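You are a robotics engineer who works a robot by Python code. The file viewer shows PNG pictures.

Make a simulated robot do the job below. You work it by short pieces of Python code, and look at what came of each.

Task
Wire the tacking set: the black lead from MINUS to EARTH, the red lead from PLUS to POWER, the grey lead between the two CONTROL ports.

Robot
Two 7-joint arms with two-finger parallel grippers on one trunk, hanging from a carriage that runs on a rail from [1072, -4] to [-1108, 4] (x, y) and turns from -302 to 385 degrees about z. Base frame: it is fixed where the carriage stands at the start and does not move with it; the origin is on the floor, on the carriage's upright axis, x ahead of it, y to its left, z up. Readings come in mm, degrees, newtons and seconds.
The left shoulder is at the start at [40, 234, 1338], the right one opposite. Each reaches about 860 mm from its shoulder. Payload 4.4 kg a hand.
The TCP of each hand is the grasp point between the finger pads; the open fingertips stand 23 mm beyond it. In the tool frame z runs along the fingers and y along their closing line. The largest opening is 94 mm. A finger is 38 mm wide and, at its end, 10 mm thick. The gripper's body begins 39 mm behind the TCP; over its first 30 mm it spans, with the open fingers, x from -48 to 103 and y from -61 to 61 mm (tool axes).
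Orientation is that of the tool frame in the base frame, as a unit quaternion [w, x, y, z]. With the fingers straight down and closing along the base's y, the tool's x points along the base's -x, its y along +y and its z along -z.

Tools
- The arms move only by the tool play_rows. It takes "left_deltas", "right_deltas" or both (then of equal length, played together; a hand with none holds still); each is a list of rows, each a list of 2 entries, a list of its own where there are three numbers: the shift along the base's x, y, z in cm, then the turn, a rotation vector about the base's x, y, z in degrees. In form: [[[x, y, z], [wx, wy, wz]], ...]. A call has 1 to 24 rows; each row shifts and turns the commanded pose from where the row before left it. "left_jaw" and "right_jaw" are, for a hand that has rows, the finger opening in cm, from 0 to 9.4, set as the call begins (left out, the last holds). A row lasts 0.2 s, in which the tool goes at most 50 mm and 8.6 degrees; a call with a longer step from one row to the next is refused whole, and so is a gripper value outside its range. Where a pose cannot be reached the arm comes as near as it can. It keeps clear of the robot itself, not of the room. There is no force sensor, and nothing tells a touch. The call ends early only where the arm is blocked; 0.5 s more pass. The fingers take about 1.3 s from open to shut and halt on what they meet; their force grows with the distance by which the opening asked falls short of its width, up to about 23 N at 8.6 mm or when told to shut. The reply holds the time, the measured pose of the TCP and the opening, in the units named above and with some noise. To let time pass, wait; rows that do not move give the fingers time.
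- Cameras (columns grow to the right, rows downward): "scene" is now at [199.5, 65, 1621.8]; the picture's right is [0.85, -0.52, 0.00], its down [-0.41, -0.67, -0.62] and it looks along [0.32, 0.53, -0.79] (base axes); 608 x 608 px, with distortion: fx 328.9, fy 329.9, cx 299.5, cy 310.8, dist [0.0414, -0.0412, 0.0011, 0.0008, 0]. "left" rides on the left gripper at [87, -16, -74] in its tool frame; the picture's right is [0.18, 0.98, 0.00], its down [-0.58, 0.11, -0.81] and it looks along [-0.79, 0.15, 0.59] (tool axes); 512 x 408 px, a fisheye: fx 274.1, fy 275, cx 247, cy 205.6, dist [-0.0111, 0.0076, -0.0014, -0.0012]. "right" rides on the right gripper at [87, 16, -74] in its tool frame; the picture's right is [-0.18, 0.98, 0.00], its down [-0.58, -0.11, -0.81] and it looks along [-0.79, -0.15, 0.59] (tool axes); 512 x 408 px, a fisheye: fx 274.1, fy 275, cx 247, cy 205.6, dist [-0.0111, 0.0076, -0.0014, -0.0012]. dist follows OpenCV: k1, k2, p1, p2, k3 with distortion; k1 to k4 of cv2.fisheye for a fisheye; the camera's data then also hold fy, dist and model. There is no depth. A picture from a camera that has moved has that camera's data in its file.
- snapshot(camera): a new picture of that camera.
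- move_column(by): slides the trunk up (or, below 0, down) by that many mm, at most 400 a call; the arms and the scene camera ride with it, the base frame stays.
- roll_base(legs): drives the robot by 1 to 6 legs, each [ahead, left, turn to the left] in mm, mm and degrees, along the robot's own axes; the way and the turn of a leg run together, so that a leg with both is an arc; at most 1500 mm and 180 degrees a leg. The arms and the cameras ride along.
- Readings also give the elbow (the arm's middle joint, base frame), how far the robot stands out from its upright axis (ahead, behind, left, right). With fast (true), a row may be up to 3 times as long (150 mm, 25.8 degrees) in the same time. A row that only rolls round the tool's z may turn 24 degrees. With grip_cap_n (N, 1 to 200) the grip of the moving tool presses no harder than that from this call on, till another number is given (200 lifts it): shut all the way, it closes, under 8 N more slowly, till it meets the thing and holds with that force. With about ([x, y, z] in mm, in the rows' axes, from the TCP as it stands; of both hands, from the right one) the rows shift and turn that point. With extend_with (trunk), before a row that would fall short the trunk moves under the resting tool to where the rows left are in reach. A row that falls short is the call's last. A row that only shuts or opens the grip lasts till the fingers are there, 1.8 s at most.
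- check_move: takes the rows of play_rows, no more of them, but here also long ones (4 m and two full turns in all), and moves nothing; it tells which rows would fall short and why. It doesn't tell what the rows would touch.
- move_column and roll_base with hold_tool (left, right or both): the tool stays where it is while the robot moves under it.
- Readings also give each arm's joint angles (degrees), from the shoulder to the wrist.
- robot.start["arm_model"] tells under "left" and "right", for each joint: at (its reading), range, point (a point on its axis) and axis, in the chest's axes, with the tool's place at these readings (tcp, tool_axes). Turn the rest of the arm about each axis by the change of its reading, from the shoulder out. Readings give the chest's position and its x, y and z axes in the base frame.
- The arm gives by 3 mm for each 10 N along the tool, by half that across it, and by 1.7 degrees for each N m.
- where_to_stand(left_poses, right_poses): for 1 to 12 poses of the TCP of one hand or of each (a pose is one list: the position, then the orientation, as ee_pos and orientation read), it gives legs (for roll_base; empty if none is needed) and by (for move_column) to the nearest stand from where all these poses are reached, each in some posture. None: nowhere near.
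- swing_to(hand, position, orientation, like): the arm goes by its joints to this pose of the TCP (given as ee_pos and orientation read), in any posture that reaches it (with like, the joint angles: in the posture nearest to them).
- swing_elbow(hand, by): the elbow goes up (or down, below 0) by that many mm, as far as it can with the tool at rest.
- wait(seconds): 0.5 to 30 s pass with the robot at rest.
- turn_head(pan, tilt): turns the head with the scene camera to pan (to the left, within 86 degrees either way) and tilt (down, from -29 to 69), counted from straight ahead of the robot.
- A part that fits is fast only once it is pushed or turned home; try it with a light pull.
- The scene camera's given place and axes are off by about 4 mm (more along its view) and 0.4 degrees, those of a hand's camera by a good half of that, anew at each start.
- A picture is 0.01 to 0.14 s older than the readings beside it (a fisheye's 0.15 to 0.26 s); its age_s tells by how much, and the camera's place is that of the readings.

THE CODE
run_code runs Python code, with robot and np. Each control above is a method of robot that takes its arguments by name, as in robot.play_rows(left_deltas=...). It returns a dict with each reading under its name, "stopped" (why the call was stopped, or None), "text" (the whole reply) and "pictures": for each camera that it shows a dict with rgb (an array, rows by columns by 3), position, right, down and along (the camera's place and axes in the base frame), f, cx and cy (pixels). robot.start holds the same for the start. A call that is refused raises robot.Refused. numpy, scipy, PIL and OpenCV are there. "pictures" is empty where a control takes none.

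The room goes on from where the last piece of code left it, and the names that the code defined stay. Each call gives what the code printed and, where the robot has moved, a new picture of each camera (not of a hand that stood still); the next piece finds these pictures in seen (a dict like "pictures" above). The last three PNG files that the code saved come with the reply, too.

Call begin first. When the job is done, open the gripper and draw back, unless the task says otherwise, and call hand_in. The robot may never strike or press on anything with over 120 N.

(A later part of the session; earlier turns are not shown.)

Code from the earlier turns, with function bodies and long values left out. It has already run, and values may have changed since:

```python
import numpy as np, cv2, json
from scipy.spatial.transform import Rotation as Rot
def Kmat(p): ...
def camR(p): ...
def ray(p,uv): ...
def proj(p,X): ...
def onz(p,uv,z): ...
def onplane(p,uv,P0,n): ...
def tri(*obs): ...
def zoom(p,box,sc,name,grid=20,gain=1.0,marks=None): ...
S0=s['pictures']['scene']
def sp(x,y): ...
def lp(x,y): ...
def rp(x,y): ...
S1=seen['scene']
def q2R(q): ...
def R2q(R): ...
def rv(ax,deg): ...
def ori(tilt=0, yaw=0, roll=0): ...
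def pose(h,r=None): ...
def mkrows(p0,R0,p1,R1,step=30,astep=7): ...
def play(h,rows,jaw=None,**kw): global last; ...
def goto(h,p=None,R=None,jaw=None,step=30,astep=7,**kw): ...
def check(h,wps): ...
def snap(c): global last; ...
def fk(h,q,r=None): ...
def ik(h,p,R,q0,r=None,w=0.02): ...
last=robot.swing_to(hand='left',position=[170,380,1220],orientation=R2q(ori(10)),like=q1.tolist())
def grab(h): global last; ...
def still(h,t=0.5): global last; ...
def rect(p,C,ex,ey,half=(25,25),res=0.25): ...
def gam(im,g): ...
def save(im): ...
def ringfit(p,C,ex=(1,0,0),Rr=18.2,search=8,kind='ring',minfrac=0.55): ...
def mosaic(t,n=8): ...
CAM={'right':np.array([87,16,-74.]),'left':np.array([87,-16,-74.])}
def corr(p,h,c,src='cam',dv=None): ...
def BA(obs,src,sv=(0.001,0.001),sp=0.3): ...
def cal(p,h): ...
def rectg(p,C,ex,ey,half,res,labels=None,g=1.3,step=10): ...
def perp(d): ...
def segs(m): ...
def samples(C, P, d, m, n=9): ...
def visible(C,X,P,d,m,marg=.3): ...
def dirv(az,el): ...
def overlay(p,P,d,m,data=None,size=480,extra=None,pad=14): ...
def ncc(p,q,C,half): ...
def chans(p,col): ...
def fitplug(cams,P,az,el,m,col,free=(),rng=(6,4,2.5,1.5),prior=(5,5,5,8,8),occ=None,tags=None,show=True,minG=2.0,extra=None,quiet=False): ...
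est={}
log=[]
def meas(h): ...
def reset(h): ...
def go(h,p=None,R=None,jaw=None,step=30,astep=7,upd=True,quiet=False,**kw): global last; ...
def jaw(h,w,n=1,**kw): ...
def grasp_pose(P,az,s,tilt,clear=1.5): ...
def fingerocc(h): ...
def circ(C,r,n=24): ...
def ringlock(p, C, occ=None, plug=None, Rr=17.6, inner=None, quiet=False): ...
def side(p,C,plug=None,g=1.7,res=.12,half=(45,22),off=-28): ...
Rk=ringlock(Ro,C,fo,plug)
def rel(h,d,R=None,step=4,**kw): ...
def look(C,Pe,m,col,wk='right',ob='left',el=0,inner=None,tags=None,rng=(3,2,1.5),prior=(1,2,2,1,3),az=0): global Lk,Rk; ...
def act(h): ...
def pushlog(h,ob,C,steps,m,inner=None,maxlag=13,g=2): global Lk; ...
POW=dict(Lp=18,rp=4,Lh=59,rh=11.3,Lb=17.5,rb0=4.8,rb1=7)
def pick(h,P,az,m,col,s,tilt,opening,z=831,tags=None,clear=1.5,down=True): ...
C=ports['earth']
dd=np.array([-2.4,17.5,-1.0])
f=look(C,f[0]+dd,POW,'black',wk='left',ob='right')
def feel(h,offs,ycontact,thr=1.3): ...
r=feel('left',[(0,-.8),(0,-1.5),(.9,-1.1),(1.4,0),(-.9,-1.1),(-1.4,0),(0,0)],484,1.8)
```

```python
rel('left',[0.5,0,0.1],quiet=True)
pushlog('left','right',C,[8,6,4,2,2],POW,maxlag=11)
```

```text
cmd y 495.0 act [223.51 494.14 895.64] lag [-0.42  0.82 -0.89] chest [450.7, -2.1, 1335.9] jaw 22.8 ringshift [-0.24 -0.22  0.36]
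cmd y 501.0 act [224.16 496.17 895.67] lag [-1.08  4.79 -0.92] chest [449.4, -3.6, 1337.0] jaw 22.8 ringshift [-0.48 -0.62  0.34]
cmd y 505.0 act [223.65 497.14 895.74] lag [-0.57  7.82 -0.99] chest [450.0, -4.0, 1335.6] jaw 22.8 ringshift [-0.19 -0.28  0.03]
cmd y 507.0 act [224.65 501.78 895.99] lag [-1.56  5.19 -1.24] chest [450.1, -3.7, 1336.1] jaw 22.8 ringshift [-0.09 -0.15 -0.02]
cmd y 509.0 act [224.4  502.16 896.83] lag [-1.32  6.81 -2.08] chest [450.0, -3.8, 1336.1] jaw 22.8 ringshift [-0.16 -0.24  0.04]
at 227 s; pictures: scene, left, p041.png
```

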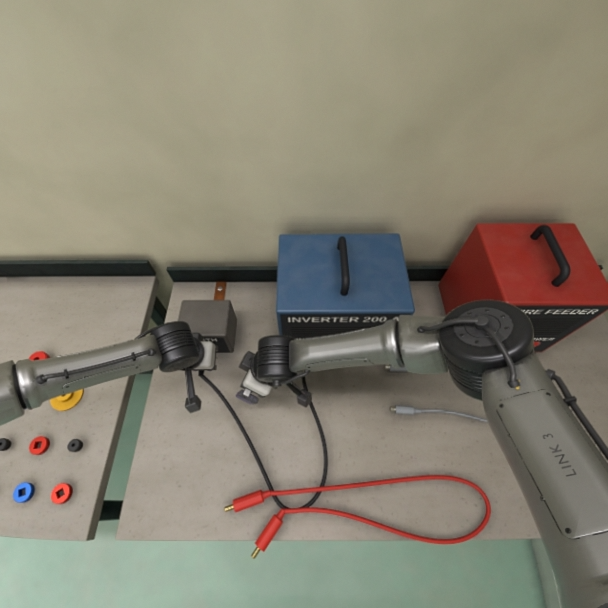

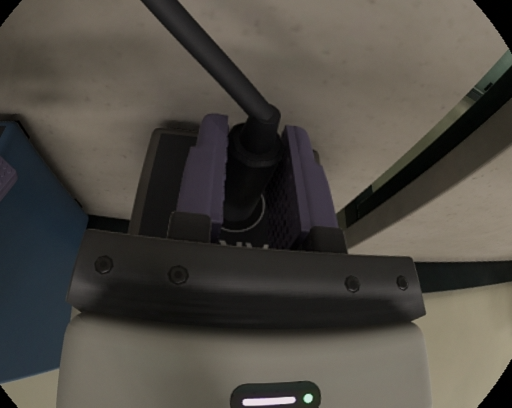

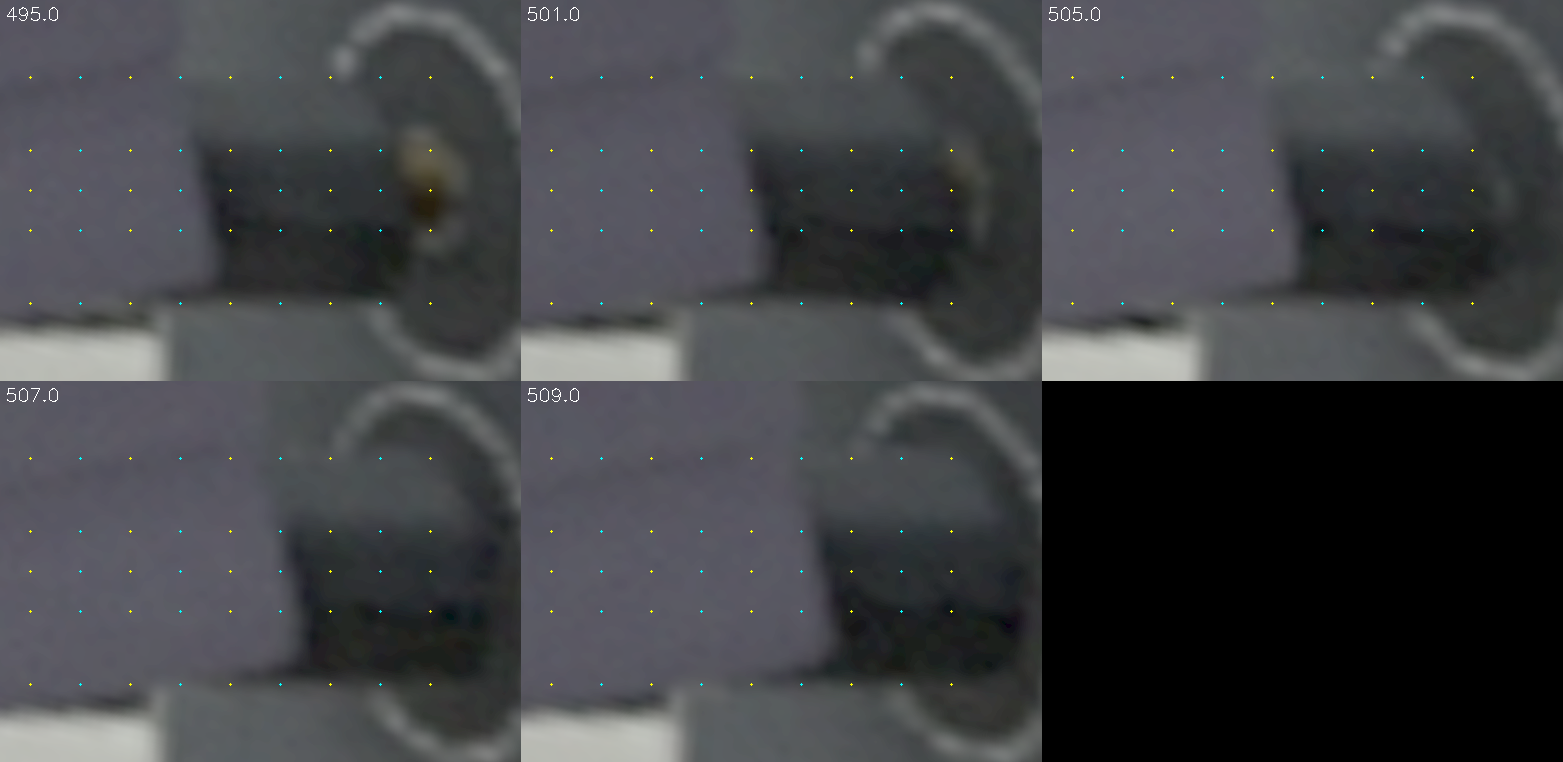

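```python
pushlog('left','right',C,[-7,-2.5,2.5],POW)
jaw('left',3.6)
rel('left',[0,-8,45],step=10)
Lo=cal(still('right'),'right'); Lk=ringlock(Lo,C,None,(C,dirv(0,0),POW)); save(side(Lk,C,res=.1,half=(55,22),off=-35,g=2))
go('right',[380,455,1000],ori(18,60))
go('right',[600,400,1050],ori(10,20))
go('left',[200,420,1050],ori(10,0))
```

```text
cmd y 502.0 act [224.35 502.17 896.81] lag [-1.26 -0.21 -2.06] chest [450.9, -1.2, 1336.4] jaw 22.8 ringshift [-0.02 -0.02  0.03]
cmd y 499.5 act [224.28 501.87 895.91] lag [-1.2  -2.41 -1.16] chest [450.5, -1.8, 1337.8] jaw 22.8 ringshift [-0.82 -1.51 -0.43]
cmd y 502.0 act [224.28 501.88 895.87] lag [-1.2   0.08 -1.12] chest [450.4, -2.3, 1337.8] jaw 22.8 ringshift [-0.12 -0.44 -0.56]
left jaw 35.8
left [223.09 493.96 939.75] cam-err [-2.42  0.76 -0.13] tcp-err [-1.59  0.84 -0.05] rot [-0.07 -0.14  0.12] jaw 35.8 J [65.9, 46.7, -97.4, 103.5, 55.3, -65.1, 67.1]
ring at [1.95 0.   0.39] r 17.60 n 60 rms 0.10 shift [-0.54 -0.88 -0.01]
right [ 380.  455. 1000.] cam-err [ 0.57 -1.4  -1.24] tcp-err [-0.2  1.5  1.8] rot [0.1  0.23 0.16] jaw 93.7 J [82.9, 10.3, -111.7, 98.4, -112.5, 53.3, -143.3]
right [ 600.  400. 1050.] cam-err [-0.5   0.75  1.97] tcp-err [-1.5  1.4  0.7] rot [ 0.14 -0.03 -0.14] jaw 93.7 J [88.6, 42.0, -112.5, 127.7, -115.8, 69.0, -108.6]
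left [ 200.  420. 1050.] cam-err [-0.72  0.77 -0.  ] tcp-err [-0.9  0.2  0.9] rot [ 0.01 -0.19 -0.11] jaw 35.8 J [73.9, 59.3, -94.5, 126.2, 62.9, -76.7, 70.9]
at 239 s; pictures: scene, right, left, p042.png, p043.png
```

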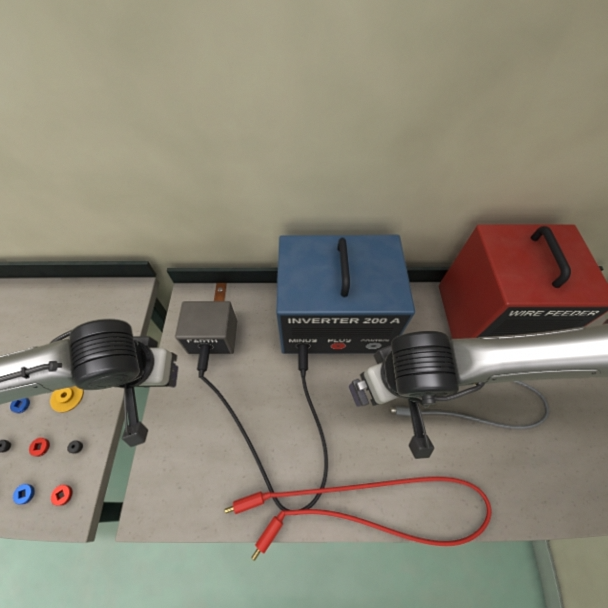

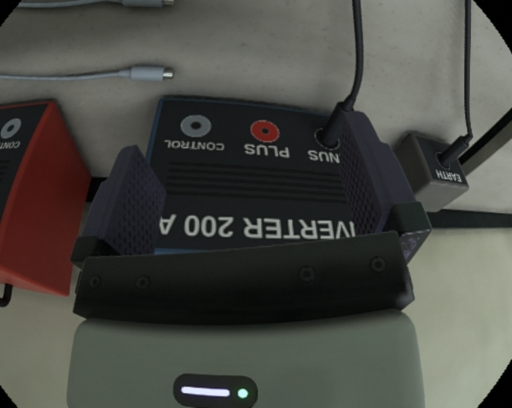

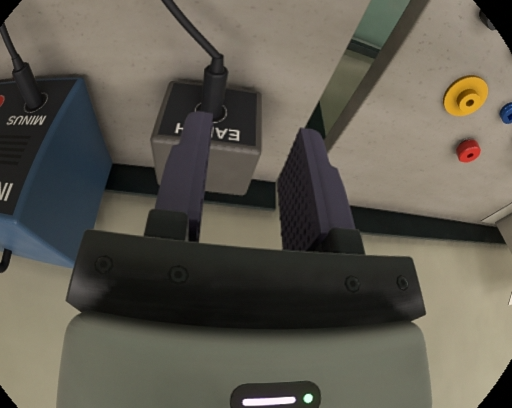

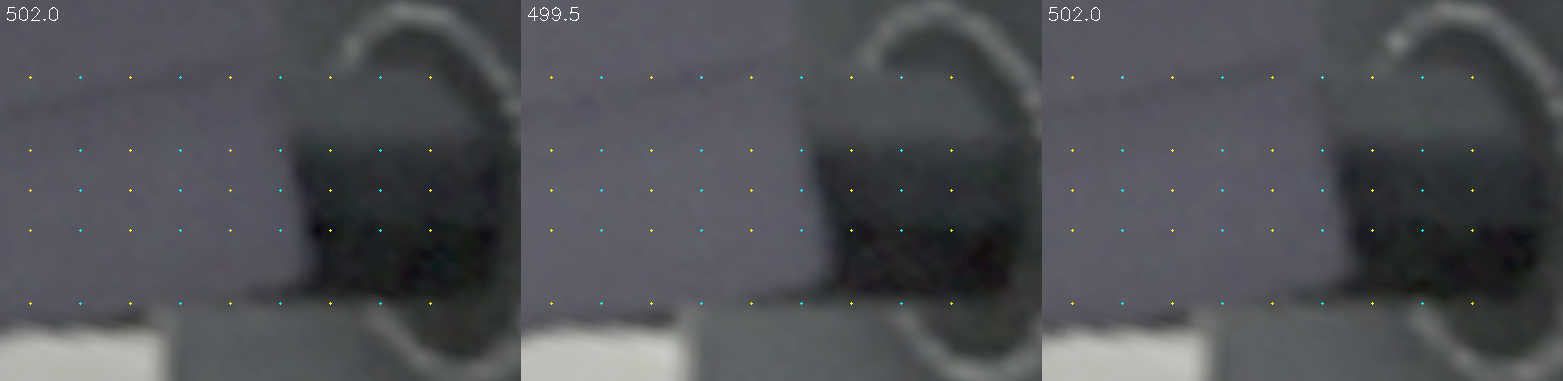

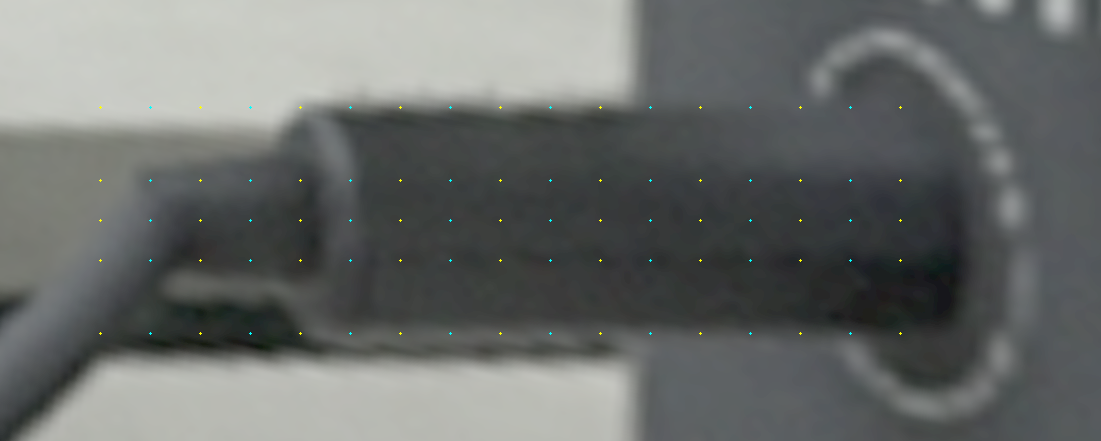

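```python
go('left',[80,400,1050],ori(10,0))
go('right',[500,260,1000],ori(0,0))
go('right',[410,230,950],ori(0,-60),astep=8)
Q1=cal(still('right'),'right')
save(rectg(Q1,[370,200,831],[1,0,0],[0,-1,0],(95,85),.25))
```

```text
left [  80.  400. 1050.] cam-err [-0.9   0.06  0.87] tcp-err [-1.7 -1.   0.4] rot [-0.07 -0.19 -0.  ] jaw 35.8 J [74.1, 77.2, -96.3, 124.8, 66.2, -68.0, 52.8]
right [ 500.  260. 1000.] cam-err [0.93 0.05 0.06] tcp-err [0.8 1.  1.1] rot [-0.06  0.17  0.1 ] jaw 93.7 J [73.9, 21.9, -111.8, 133.0, -120.2, 81.0, -64.1]
right [410. 230. 950.] cam-err [-0.22  0.19 -1.55] tcp-err [0.2 0.9 0. ] rot [-0.12 -0.01  0.14] jaw 93.7 J [55.0, 9.4, -103.3, 120.1, -128.9, 92.3, -6.4]
at 245 s; pictures: scene, right, left, p044.png
```

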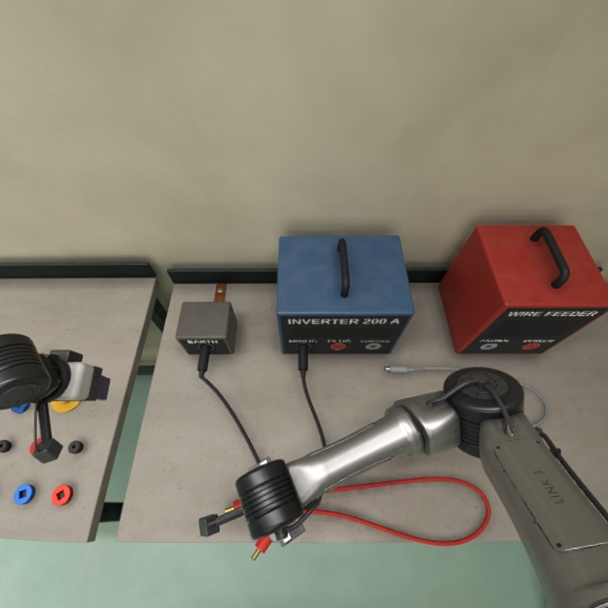

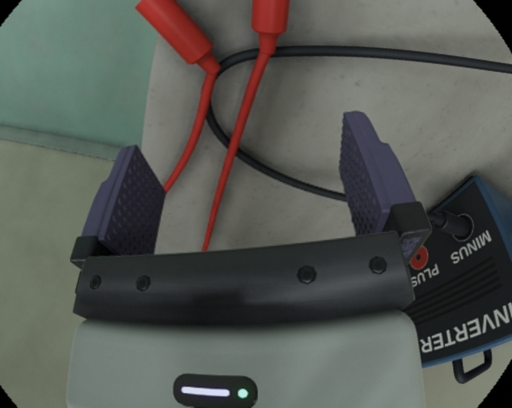

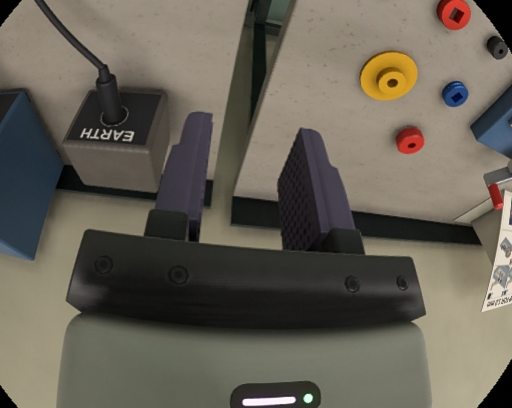

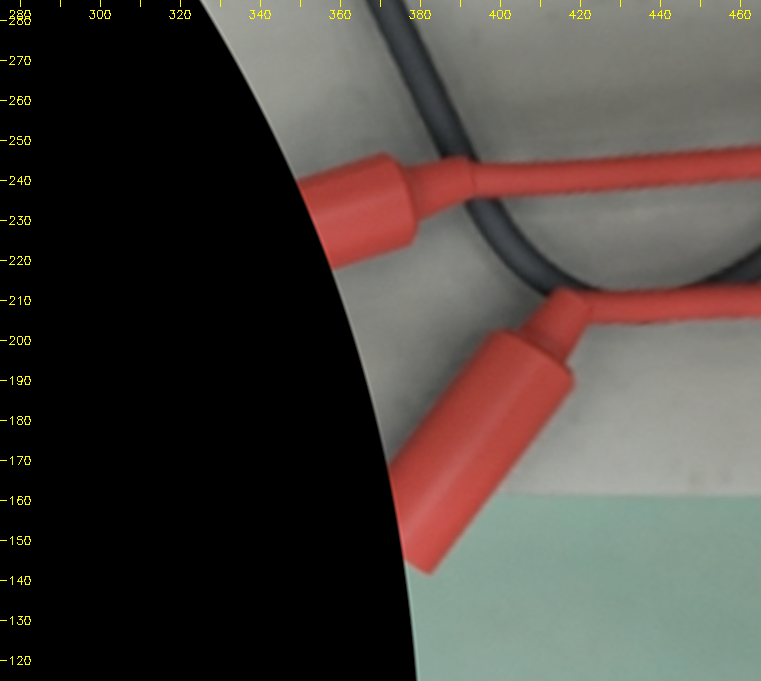

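```python
gp,gR=grasp_pose([372,149,831],142,47,12); print(gp)
check('right',[([405,200,950],ori(0,-150)),(gp+[0,0,70],gR),(gp,gR),(gp+[0,0,150],gR),([600,200,1100],ori(12,220)),([750,280,1150],ori(12,290)),([800,360,1150],ori(12,360))])
go('right',[405,200,950],ori(0,-150),astep=8,jaw=3.2)
b=pick('right',[372,149,831],142,POW,'red',47,12,3.2)
```

```text
[400.94 186.04 847.95]
right hand would fall short: row 5, 6, 7 (row 5: joint 4 at its end (1 is at the shoulder); short by 88.0 mm and 30.0 degrees; another posture of the arm reaches the last pose; with extend_with the robot looks for a place from which the rows are in reach)
right [405. 200. 950.] cam-err [ 0.86 -0.14  0.06] tcp-err [-1.3 -0.3  0.2] rot [-0.01  0.1   0.03] jaw 32.5 J [48.7, 8.3, -100.9, 122.4, -133.3, 98.5, 84.5]
right [400.94 186.04 917.95] cam-err [-0.24 -1.43  0.18] tcp-err [-1.34 -0.64  0.15] rot [0.24 0.01 0.14] jaw 32.5 J [28.2, 13.3, -84.8, 119.4, -140.5, 98.3, 133.2]
right [400.94 186.04 879.95] cam-err [ 2.1  -0.84 -2.05] tcp-err [-1.14 -0.04  0.15] rot [0.25 0.   0.01] jaw 32.5 J [26.6, 14.1, -86.3, 114.1, -143.0, 92.8, 130.1]
P [370.53 148.69 831.45] az 142.9 el -0.2 tip [359.68 134.33 831.38] {} sd [0.24 0.25 0.22 0.12 0.26] n [48, 45] cost/n 1.63
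at 252 s; pictures: scene, right, p045.png
```

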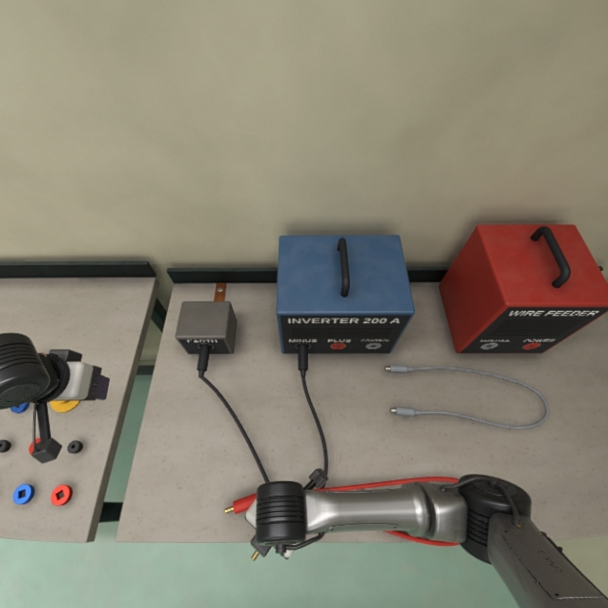

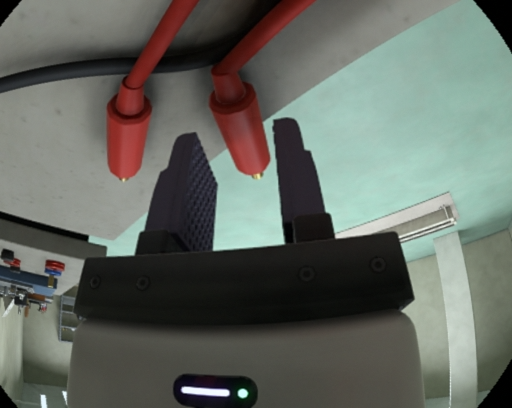

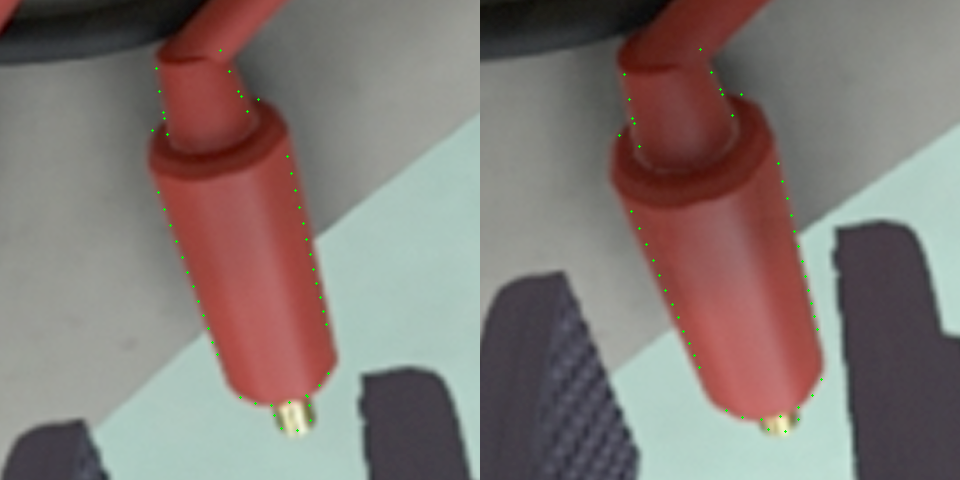

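```python
save(zoom(S0,(440,330,608,560),4,None)); save(zoom(S1,(480,480,608,608),5,None))
pts=np.array([(325,493),(360,485),(400,477),(440,474),(480,479),(515,490),(538,508),(542,525),(530,541),(505,546),(475,541),(440,528),(400,514),(365,510),(330,516)])
P=np.array([onz(S1,u,824) for u in pts]); print('red len',np.linalg.norm(np.diff(P,axis=0),axis=1).sum())
print([onz(S0,u,0) for u in [(490,404),(540,455),(600,520)]])
print([onz(S1,u,0) for u in [(530,545),(545,605)]])
```

```text
red len 927.0301700480486
[array([1378.18,  138.52,    0.  ]), array([1374.35, -146.77,    0.  ]), array([1363.82, -457.4 ,    0.  ])]
[array([1372.63,   74.26,    0.  ]), array([1377.77, -127.81,    0.  ])]
at 252 s; pictures: p046.png, p047.png
```

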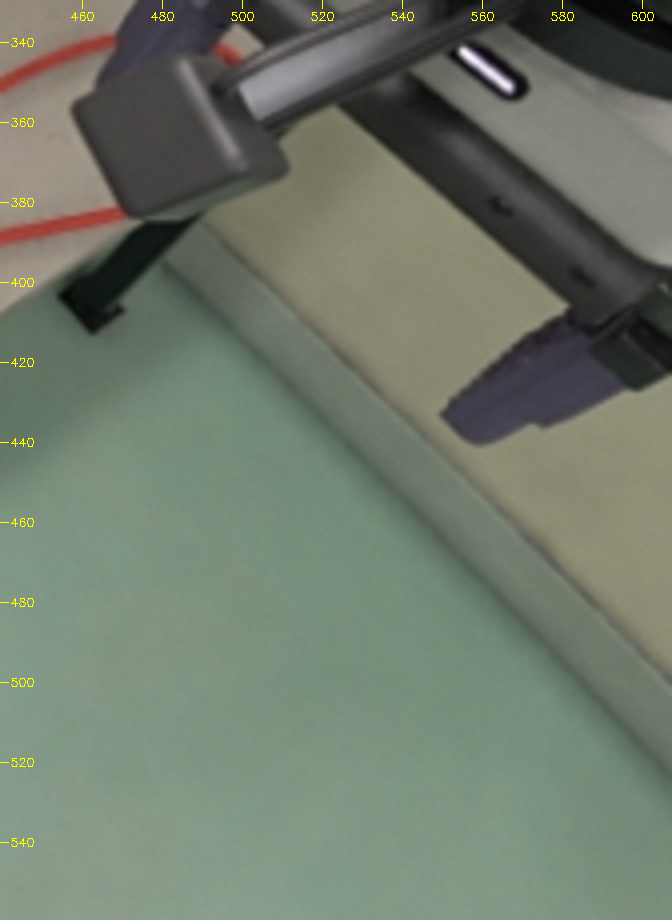

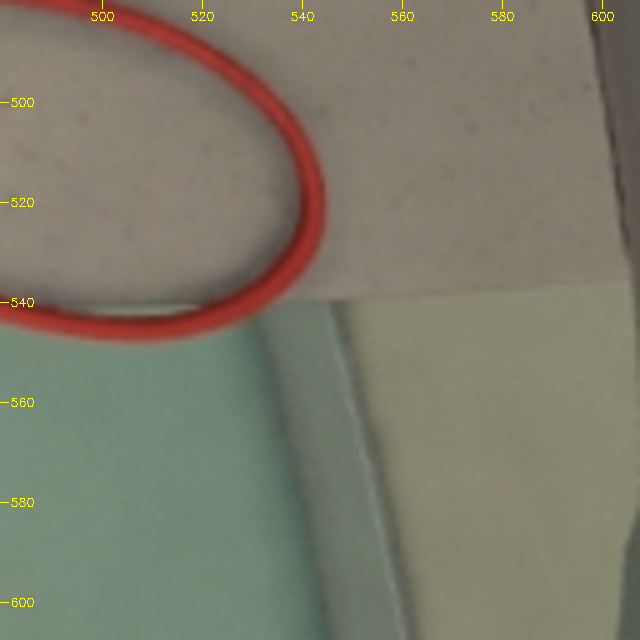

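```python
gp,gR=grasp_pose([371,148.8,831],142.7,47,12)
go('right',gp,gR,step=8)
jaw('right',0,grip_cap_n=200)
G1=still('right')
go('right',gp+[0,0,40],gR,step=10)
check('right',[([430,220,990],ori(12,180)),([560,280,1050],ori(12,255))])
go('right',[430,220,990],ori(12,180),step=15,astep=5)
```

```text
right [399.48 186.19 847.95] cam-err [ 0.94  0.17 -0.24] tcp-err [-1.18  0.61 -0.35] rot [ 0.22 -0.03 -0.07] jaw 32.5 J [25.5, 14.1, -87.3, 109.2, -144.4, 88.4, 127.2]
right jaw 22.9
right [399.48 186.19 887.95] cam-err [ 0.15 -0.12 -0.21] tcp-err [0.12 1.21 0.15] rot [-0.3  -0.03 -0.06] jaw 22.7 J [27.4, 13.8, -86.2, 114.8, -141.6, 93.6, 130.3]
every row is in reach
right [430. 220. 990.] cam-err [ 0.26 -0.8   0.78] tcp-err [-0.6 -0.8  0.7] rot [-0.17 -0.08  0.22] jaw 22.7 J [49.9, 13.8, -90.6, 124.4, -116.7, 99.2, 108.1]
at 258 s; pictures: scene, right
```

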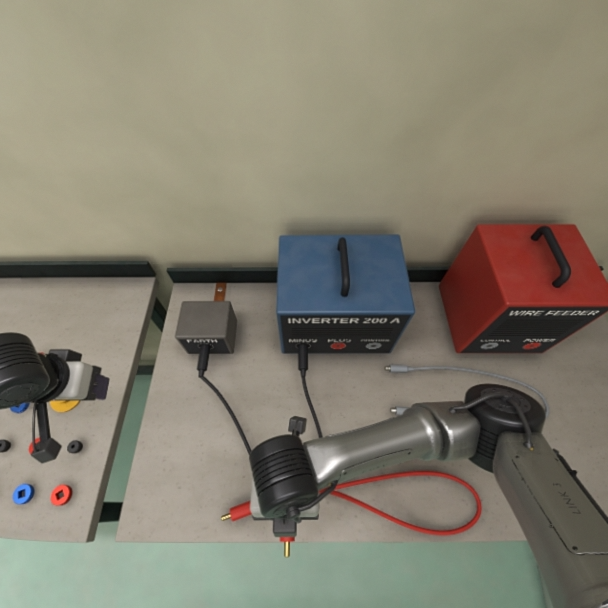

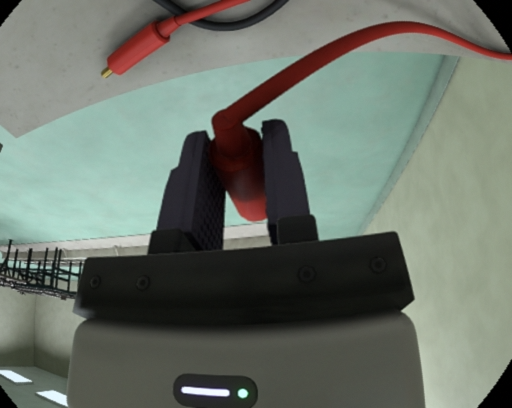

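```python
check('right',[([560,340,1120],ori(12,205)),([680,380,1160],ori(12,250))])
go('right',[560,340,1120],ori(12,205),step=15,astep=5)
```

```text
every row is in reach
right [ 560.  340. 1120.] cam-err [ 1.37 -0.8   2.06] tcp-err [0.1 0.9 0.8] rot [-0.07 -0.06 -0.2 ] jaw 22.8 J [74.3, 34.2, -83.7, 127.8, -90.7, 100.3, 68.7]
at 261 s; pictures: scene, right
```

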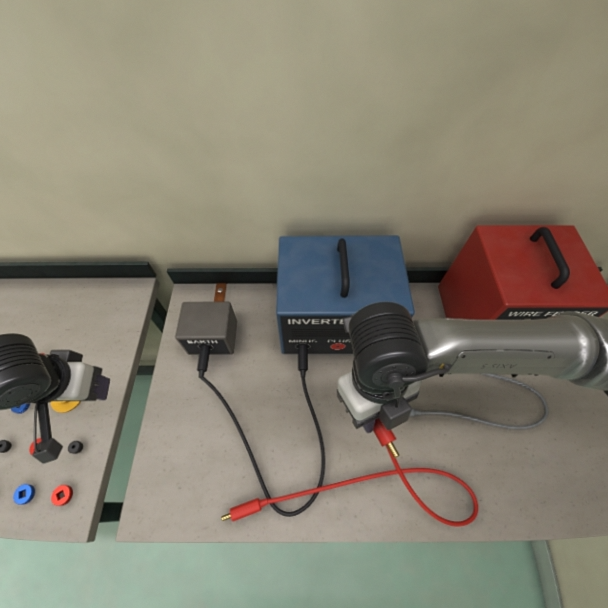

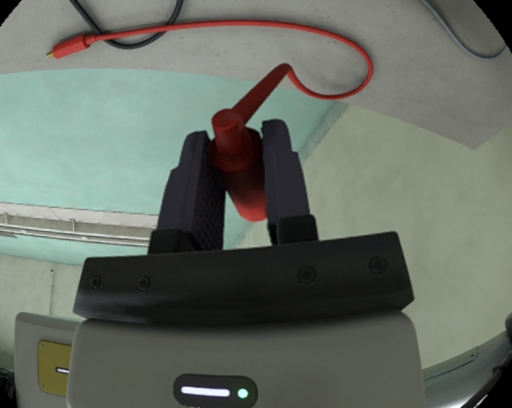

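```python
go('right',[600,320,1120],ori(12,260),step=15,astep=5)
def roll(dx):
    global last
    last=robot.roll_base(legs=[[0,-dx,0]]); print(last['robot x, y, heading'],last['stopped'],last['right_elbow'])
    last=robot.wait(seconds=.5)
    reset('left');reset('right'); print(est['left'][0],est['right'][0])
roll(250)
```

```text
right [ 600.  320. 1120.] cam-err [-0.81 -0.83  1.53] tcp-err [-0.4  1.4  0.5] rot [-0.01  0.22 -0.31] jaw 22.8 J [82.7, 38.1, -93.7, 137.1, -96.0, 99.8, 19.5]
[700.6, -5.6, 89.6] None [1140.4, 346.2, 1294.8]
[ 330.46  399.6  1050.8 ] [ 850.8   320.31 1120.2 ]
at 267 s; pictures: scene, right, left
```

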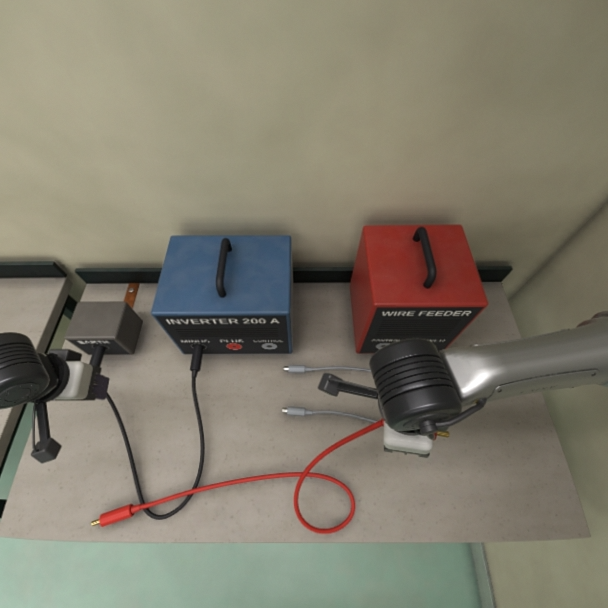

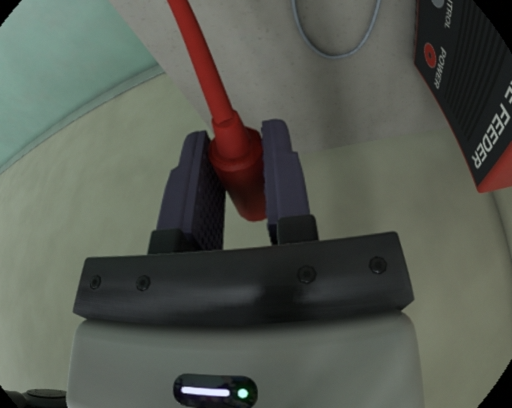

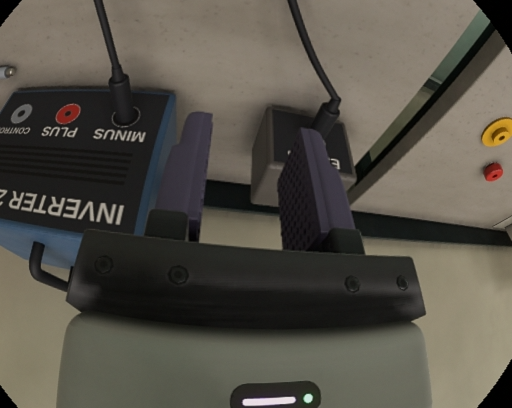

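```python
check('right',[([1000,200,1080],ori(12,270)),([1100,260,1060],ori(12,290))])
```

```text
right hand would fall short: row 1, 2 (row 1: joint 4 at its end (1 is at the shoulder); short by 147.0 mm and 8.0 degrees; the last pose is in reach with the trunk moved by 50.0 mm; with extend_with the robot looks for a place from which the rows are in reach)
at 267 s; pictures: scene
```

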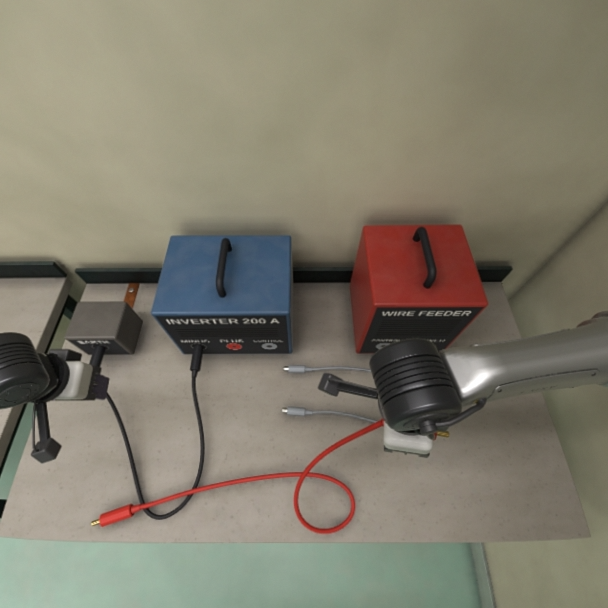

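```python
last=robot.roll_base(legs=[[0,150,0]],hold_tool='right'); print(last['stopped'],last['robot x, y, heading'])
last=robot.move_column(by=80,hold_tool='right'); print(last['stopped'])
last=robot.wait(seconds=.5); reset('left');reset('right'); print(est['left'][0],est['right'][0],last['right_elbow'],last['right_joint angles'])
check('right',[([1000,200,1080],ori(12,270)),([1100,260,1060],ori(12,290))])
```

```text
None [552.5, -2.0, 89.7]
None
[ 180.18  399.17 1130.41] [ 850.91  320.48 1120.61] [1113.7, 211.3, 1355.6] [73.4, 65.1, -99.3, 136.5, -114.0, 90.7, -5.9]
every row is in reach
at 273 s; pictures: scene, left
```

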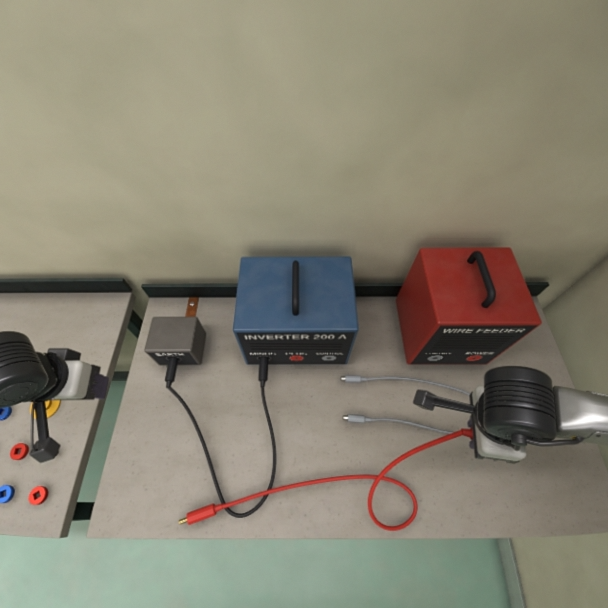

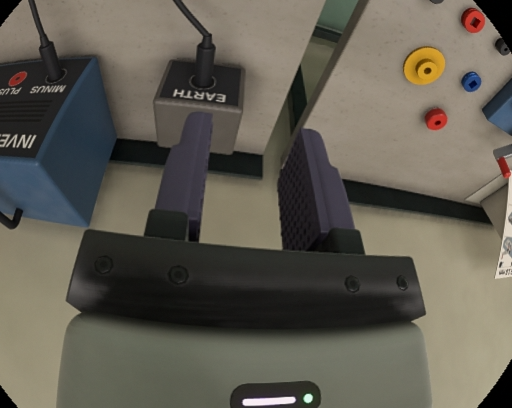

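```python
go('right',[1000,210,1090],ori(12,270),step=12,astep=5); print(last['right_elbow'])
```

```text
right [1000.  210. 1090.] cam-err [ 0.13 -1.73  0.06] tcp-err [1.  0.2 0.5] rot [ 0.03 -0.2   0.19] jaw 23.0 J [63.4, 98.5, -105.1, 140.6, -130.4, 71.5, -37.4]
[1162.9, 9.1, 1417.0]
at 277 s; pictures: scene, right
```

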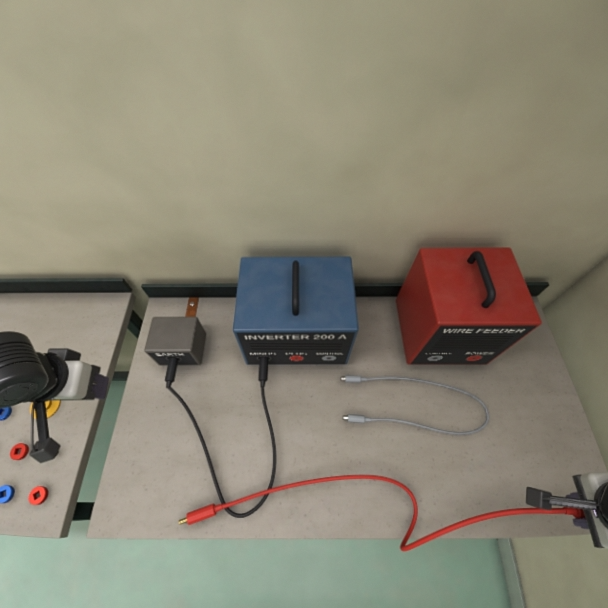

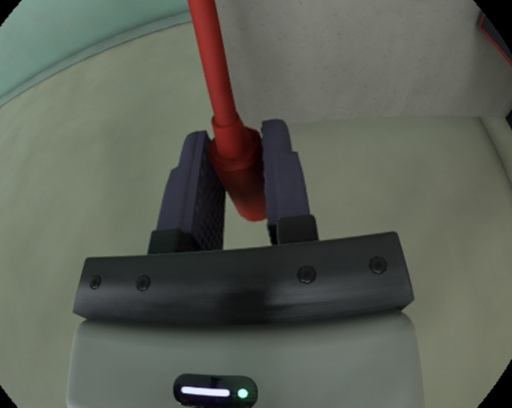

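```python
check('right',[([1150,350,1050],ori(12,295)),([1160,420,930],ori(12,325)),([1140,430,850],ori(12,335))])
go('right',[1150,350,1050],ori(12,295),step=12,astep=5); print(last['right_elbow'])
S_=grab('scene')
go('right',[1160,420,930],ori(12,325),step=12,astep=5); print(last['right_elbow'])
save(S_['rgb'])
```

```text
every row is in reach
right [1150.  350. 1050.] cam-err [0.13 0.18 1.45] tcp-err [-0.3  0.7  1.2] rot [0.03 0.4  0.05] jaw 22.9 J [63.2, 88.6, -97.2, 101.5, -112.3, 55.6, -92.2]
[1160.8, 67.0, 1392.8]
right [1160.  420.  930.] cam-err [-1.09 -0.28  0.23] tcp-err [-2.3  1.7  0.4] rot [-0.21 -0.16 -0.25] jaw 22.9 J [59.6, 69.2, -107.2, 73.6, -101.6, 34.9, -129.1]
[1126.1, 168.1, 1323.9]
at 284 s; pictures: scene, right, p048.png
```

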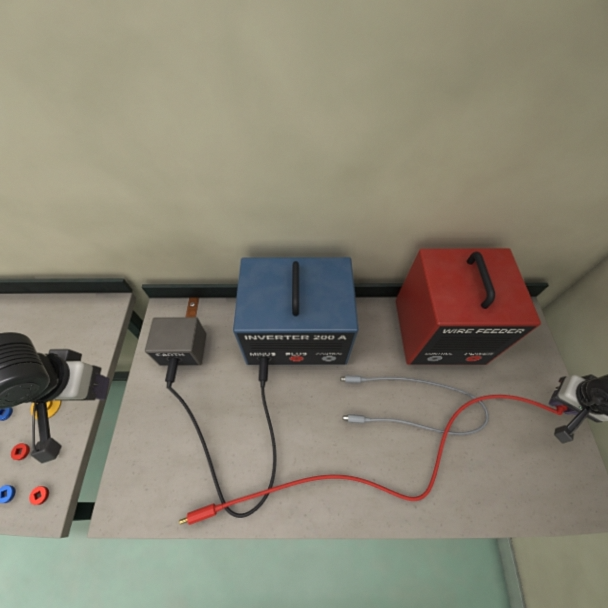

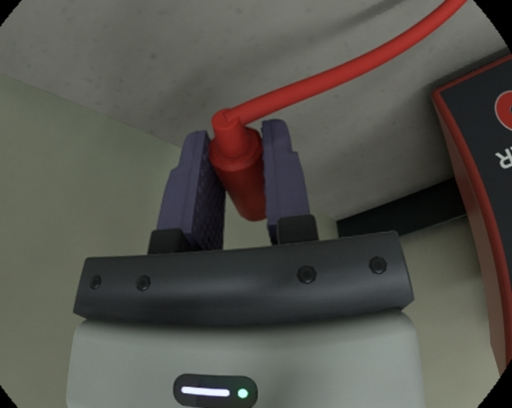

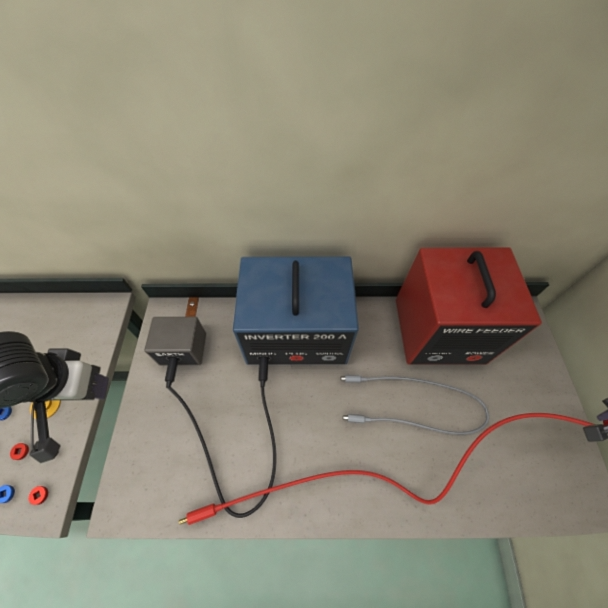

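```python
check('right',[([1200,330,1020],ori(12,290)),([1255,230,960],ori(12,270)),([1260,230,880],ori(12,280))])
go('right',[1200,330,1020],ori(12,290),step=15,astep=5)
go('right',[1255,230,960],ori(12,270),step=15,astep=5)
go('right',[1260,235,880],ori(12,280),step=12,astep=5); print(last['right_elbow'])
robot.turn_head(pan=-25,tilt=60)
```

```text
every row is in reach
right [1200.  330. 1020.] cam-err [-1.62 -0.07  1.62] tcp-err [-1.6  0.4  1.7] rot [ 0.15 -0.21  0.03] jaw 22.7 J [63.1, 88.3, -103.1, 92.9, -109.4, 48.0, -94.0]
right [1255.  230.  960.] cam-err [ 1.58 -0.66  0.85] tcp-err [-0.3  0.3  0.6] rot [ 0.13 -0.04  0.18] jaw 22.7 J [52.7, 89.7, -109.4, 84.6, -104.0, 33.3, -81.6]
right [1260.  235.  880.] cam-err [-0.84 -1.53 -0.16] tcp-err [ 0.  -0.8  1.3] rot [-0.01 -0.02 -0.07] jaw 22.7 J [47.5, 77.0, -116.8, 69.6, -94.6, 19.9, -93.6]
[1143.8, 106.0, 1331.6]
at 291 s; pictures: scene, right
```

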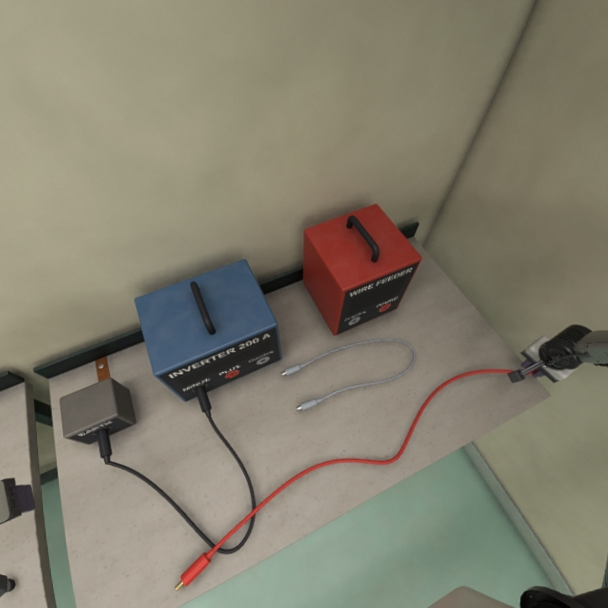

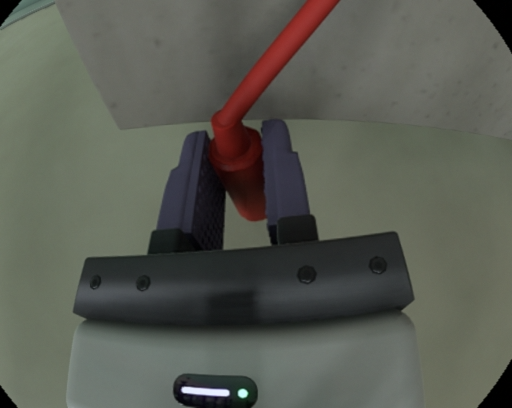

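```python
go('right',[1185,310,870],ori(12,320),step=10,astep=4)
go('right',[1185,310,849],ori(12,320),step=5)
jaw('right',3.6)
go('right',[1185,310,920],ori(12,320),step=12)
P2=cal(still('right'),'right')
```

```text
right [1185.  310.  870.] cam-err [-0.47 -0.89 -0.72] tcp-err [ 0.5 -0.2  0.7] rot [ 0.01  0.18 -0.22] jaw 22.7 J [51.8, 72.2, -116.7, 74.4, -107.7, 18.8, -116.2]
right [1185.  310.  849.] cam-err [ 1.31 -1.41 -1.95] tcp-err [ 0.1 -0.3  0.9] rot [-0.03  0.17 -0.28] jaw 22.7 J [51.2, 68.8, -119.7, 70.2, -104.5, 15.5, -116.9]
right jaw 35.7
right [1185.  310.  920.] cam-err [ 1.71 -0.27  0.07] tcp-err [-0.7 -0.3  0.6] rot [-0.05 -0.02  0.22] jaw 35.7 J [58.4, 79.6, -116.4, 83.9, -110.8, 25.2, -116.7]
at 298 s; pictures: scene, right
```

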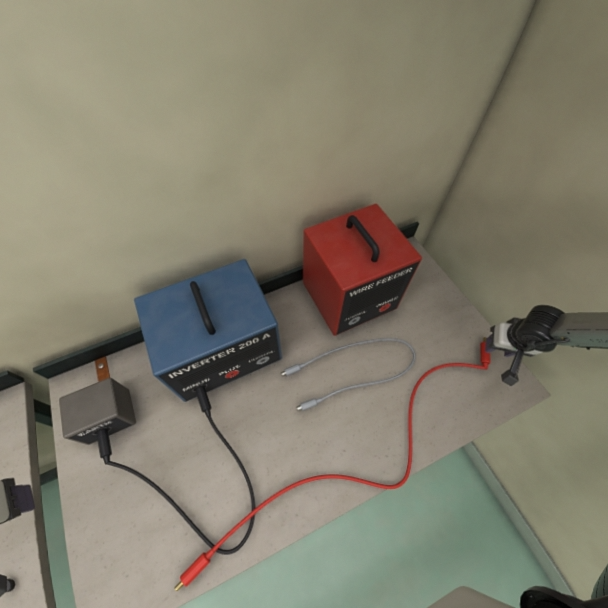

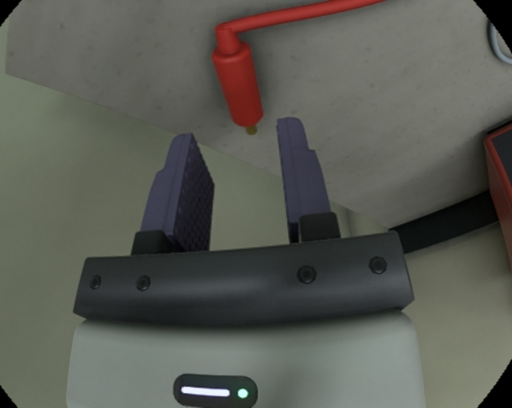

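```python
go('right',[1000,380,1050],ori(12,-20))
go('right',[820,420,1100],ori(12,10))
last=robot.move_column(by=-80); last=robot.turn_head(pan=10,tilt=62); last=robot.wait(seconds=.5); reset('left'); reset('right')
Sc=grab('scene')
save(rectg(Sc,[350,220,831],[1,0,0],[0,-1,0],(95,75),.25))
gp,gR=grasp_pose([308,207,831],112,47,12)
check('left',[([330,260,980],ori(12,50)),(gp+[0,0,70],gR),(gp,gR),([545,460,900],ori(12,0))])
q=np.array(last['left_joint angles'])
for p,R in [([330,260,980],ori(12,50)),(gp+[0,0,70],gR),(gp,gR)]:
    q,e=ik('left',np.array(p),R,q); print(q,e)
```

```text
right [1000.  380. 1050.] cam-err [-0.23  0.74  0.32] tcp-err [-0.7  0.6  0. ] rot [-0.01  0.09 -0.36] jaw 35.7 J [72.3, 79.9, -107.6, 115.9, -123.0, 55.4, -111.3]
right [ 820.  420. 1100.] cam-err [ 0.17 -1.24  0.65] tcp-err [-0.9  0.6  1.7] rot [ 0.03 -0.27  0.17] jaw 35.7 J [79.7, 60.1, -106.8, 124.1, -120.8, 66.2, -118.5]
every row is in reach
[ 46.94  54.56 -92.26 143.18  37.42 -97.3  139.9 ] 0.020729647691927616
[   0.88   37.68  -47.63  134.01   24.13 -115.    172.  ] 1.2683933110847432
[  -1.12   36.8   -50.5   122.97   19.34 -103.97  169.7 ] 0.0019650367928675592
at 306 s; pictures: scene, right, left, p049.png
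```

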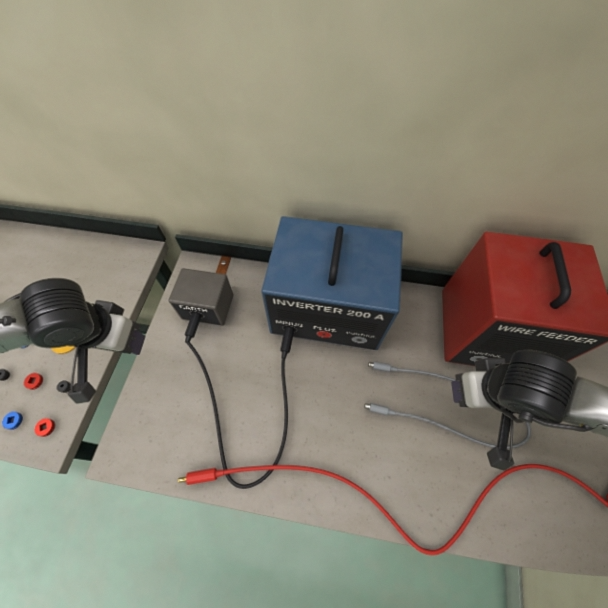

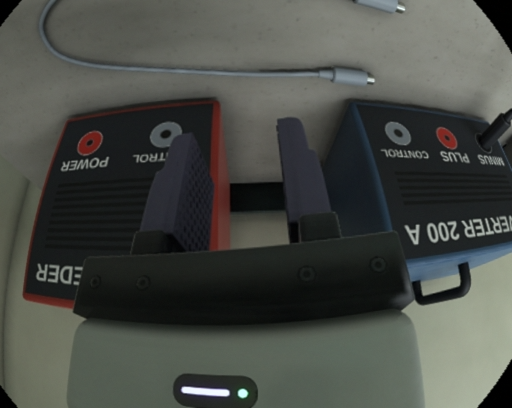

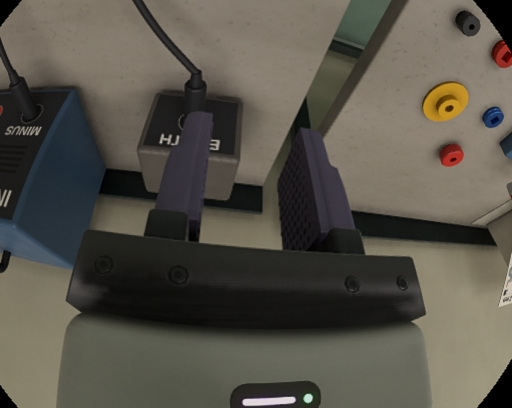

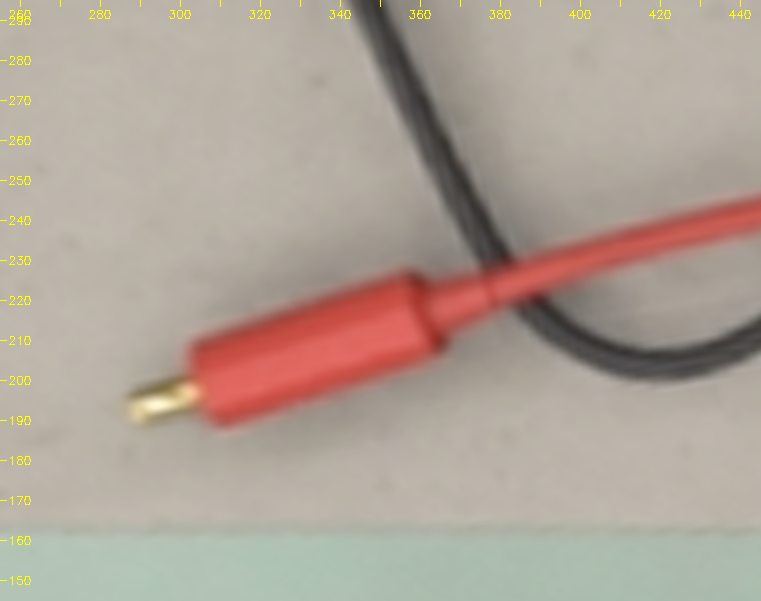

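```python
go('left',[220,380,1200],ori(10,30))
def flipplan(h,p,R,sgn):
    q0=np.array(last[h+'_joint angles']); q=q0.copy(); q[4]+=180*sgn[0]; q[5]*=-1; q[6]+=180*sgn[1]
    q1,e=ik(h,np.array(p,float),R,q); print(q0,q1,e)
    for t in np.linspace(0,1,7):
        a,b,c=fk(h,q0+(q1-q0)*t); print(a,'cam',a+b@CAM[h],'elbow',c[3])
    return q1
q1=flipplan('left',[220,380,1200],ori(10,30),(-1,-1))
```

```text
left [ 220.  380. 1200.] cam-err [ 0.29  0.48 -0.98] tcp-err [ 0.6 -0.4 -1.4] rot [ 0.01 -0.11  0.14] jaw 35.8 J [85.9, 74.5, -81.1, 135.1, 82.7, -94.2, 90.3]
[ 85.9  74.5 -81.1 135.1  82.7 -94.2  90.3] [ 85.96  74.5  -81.1  135.23 -97.23  94.41 -89.69] 3.4858759072951905e-05
[ 220.04  380.99 1199.67] cam [ 283.11  303.65 1257.48] elbow [ -34.8   171.43 1333.5 ]
[ 260.64  477.13 1254.85] cam [ 256.74  363.28 1236.86] elbow [ -34.8   171.43 1333.52]
[ 318.02  493.29 1341.  ] cam [ 237.43  446.27 1273.2 ] elbow [ -34.8   171.43 1333.55]
[ 375.37  433.99 1371.42] cam [ 268.09  475.83 1364.87] elbow [ -34.8   171.44 1333.57]
[ 389.39  367.72 1315.36] cam [ 334.75  412.18 1406.68] elbow [ -34.8   171.44 1333.59]
[ 330.95  353.04 1229.71] cam [ 354.58  330.08 1340.24] elbow [ -34.8   171.44 1333.61]
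[ 220.  380. 1200.] cam [ 283.12  302.67 1257.77] elbow [ -34.8   171.44 1333.63]
at 307 s; pictures: scene, left
```

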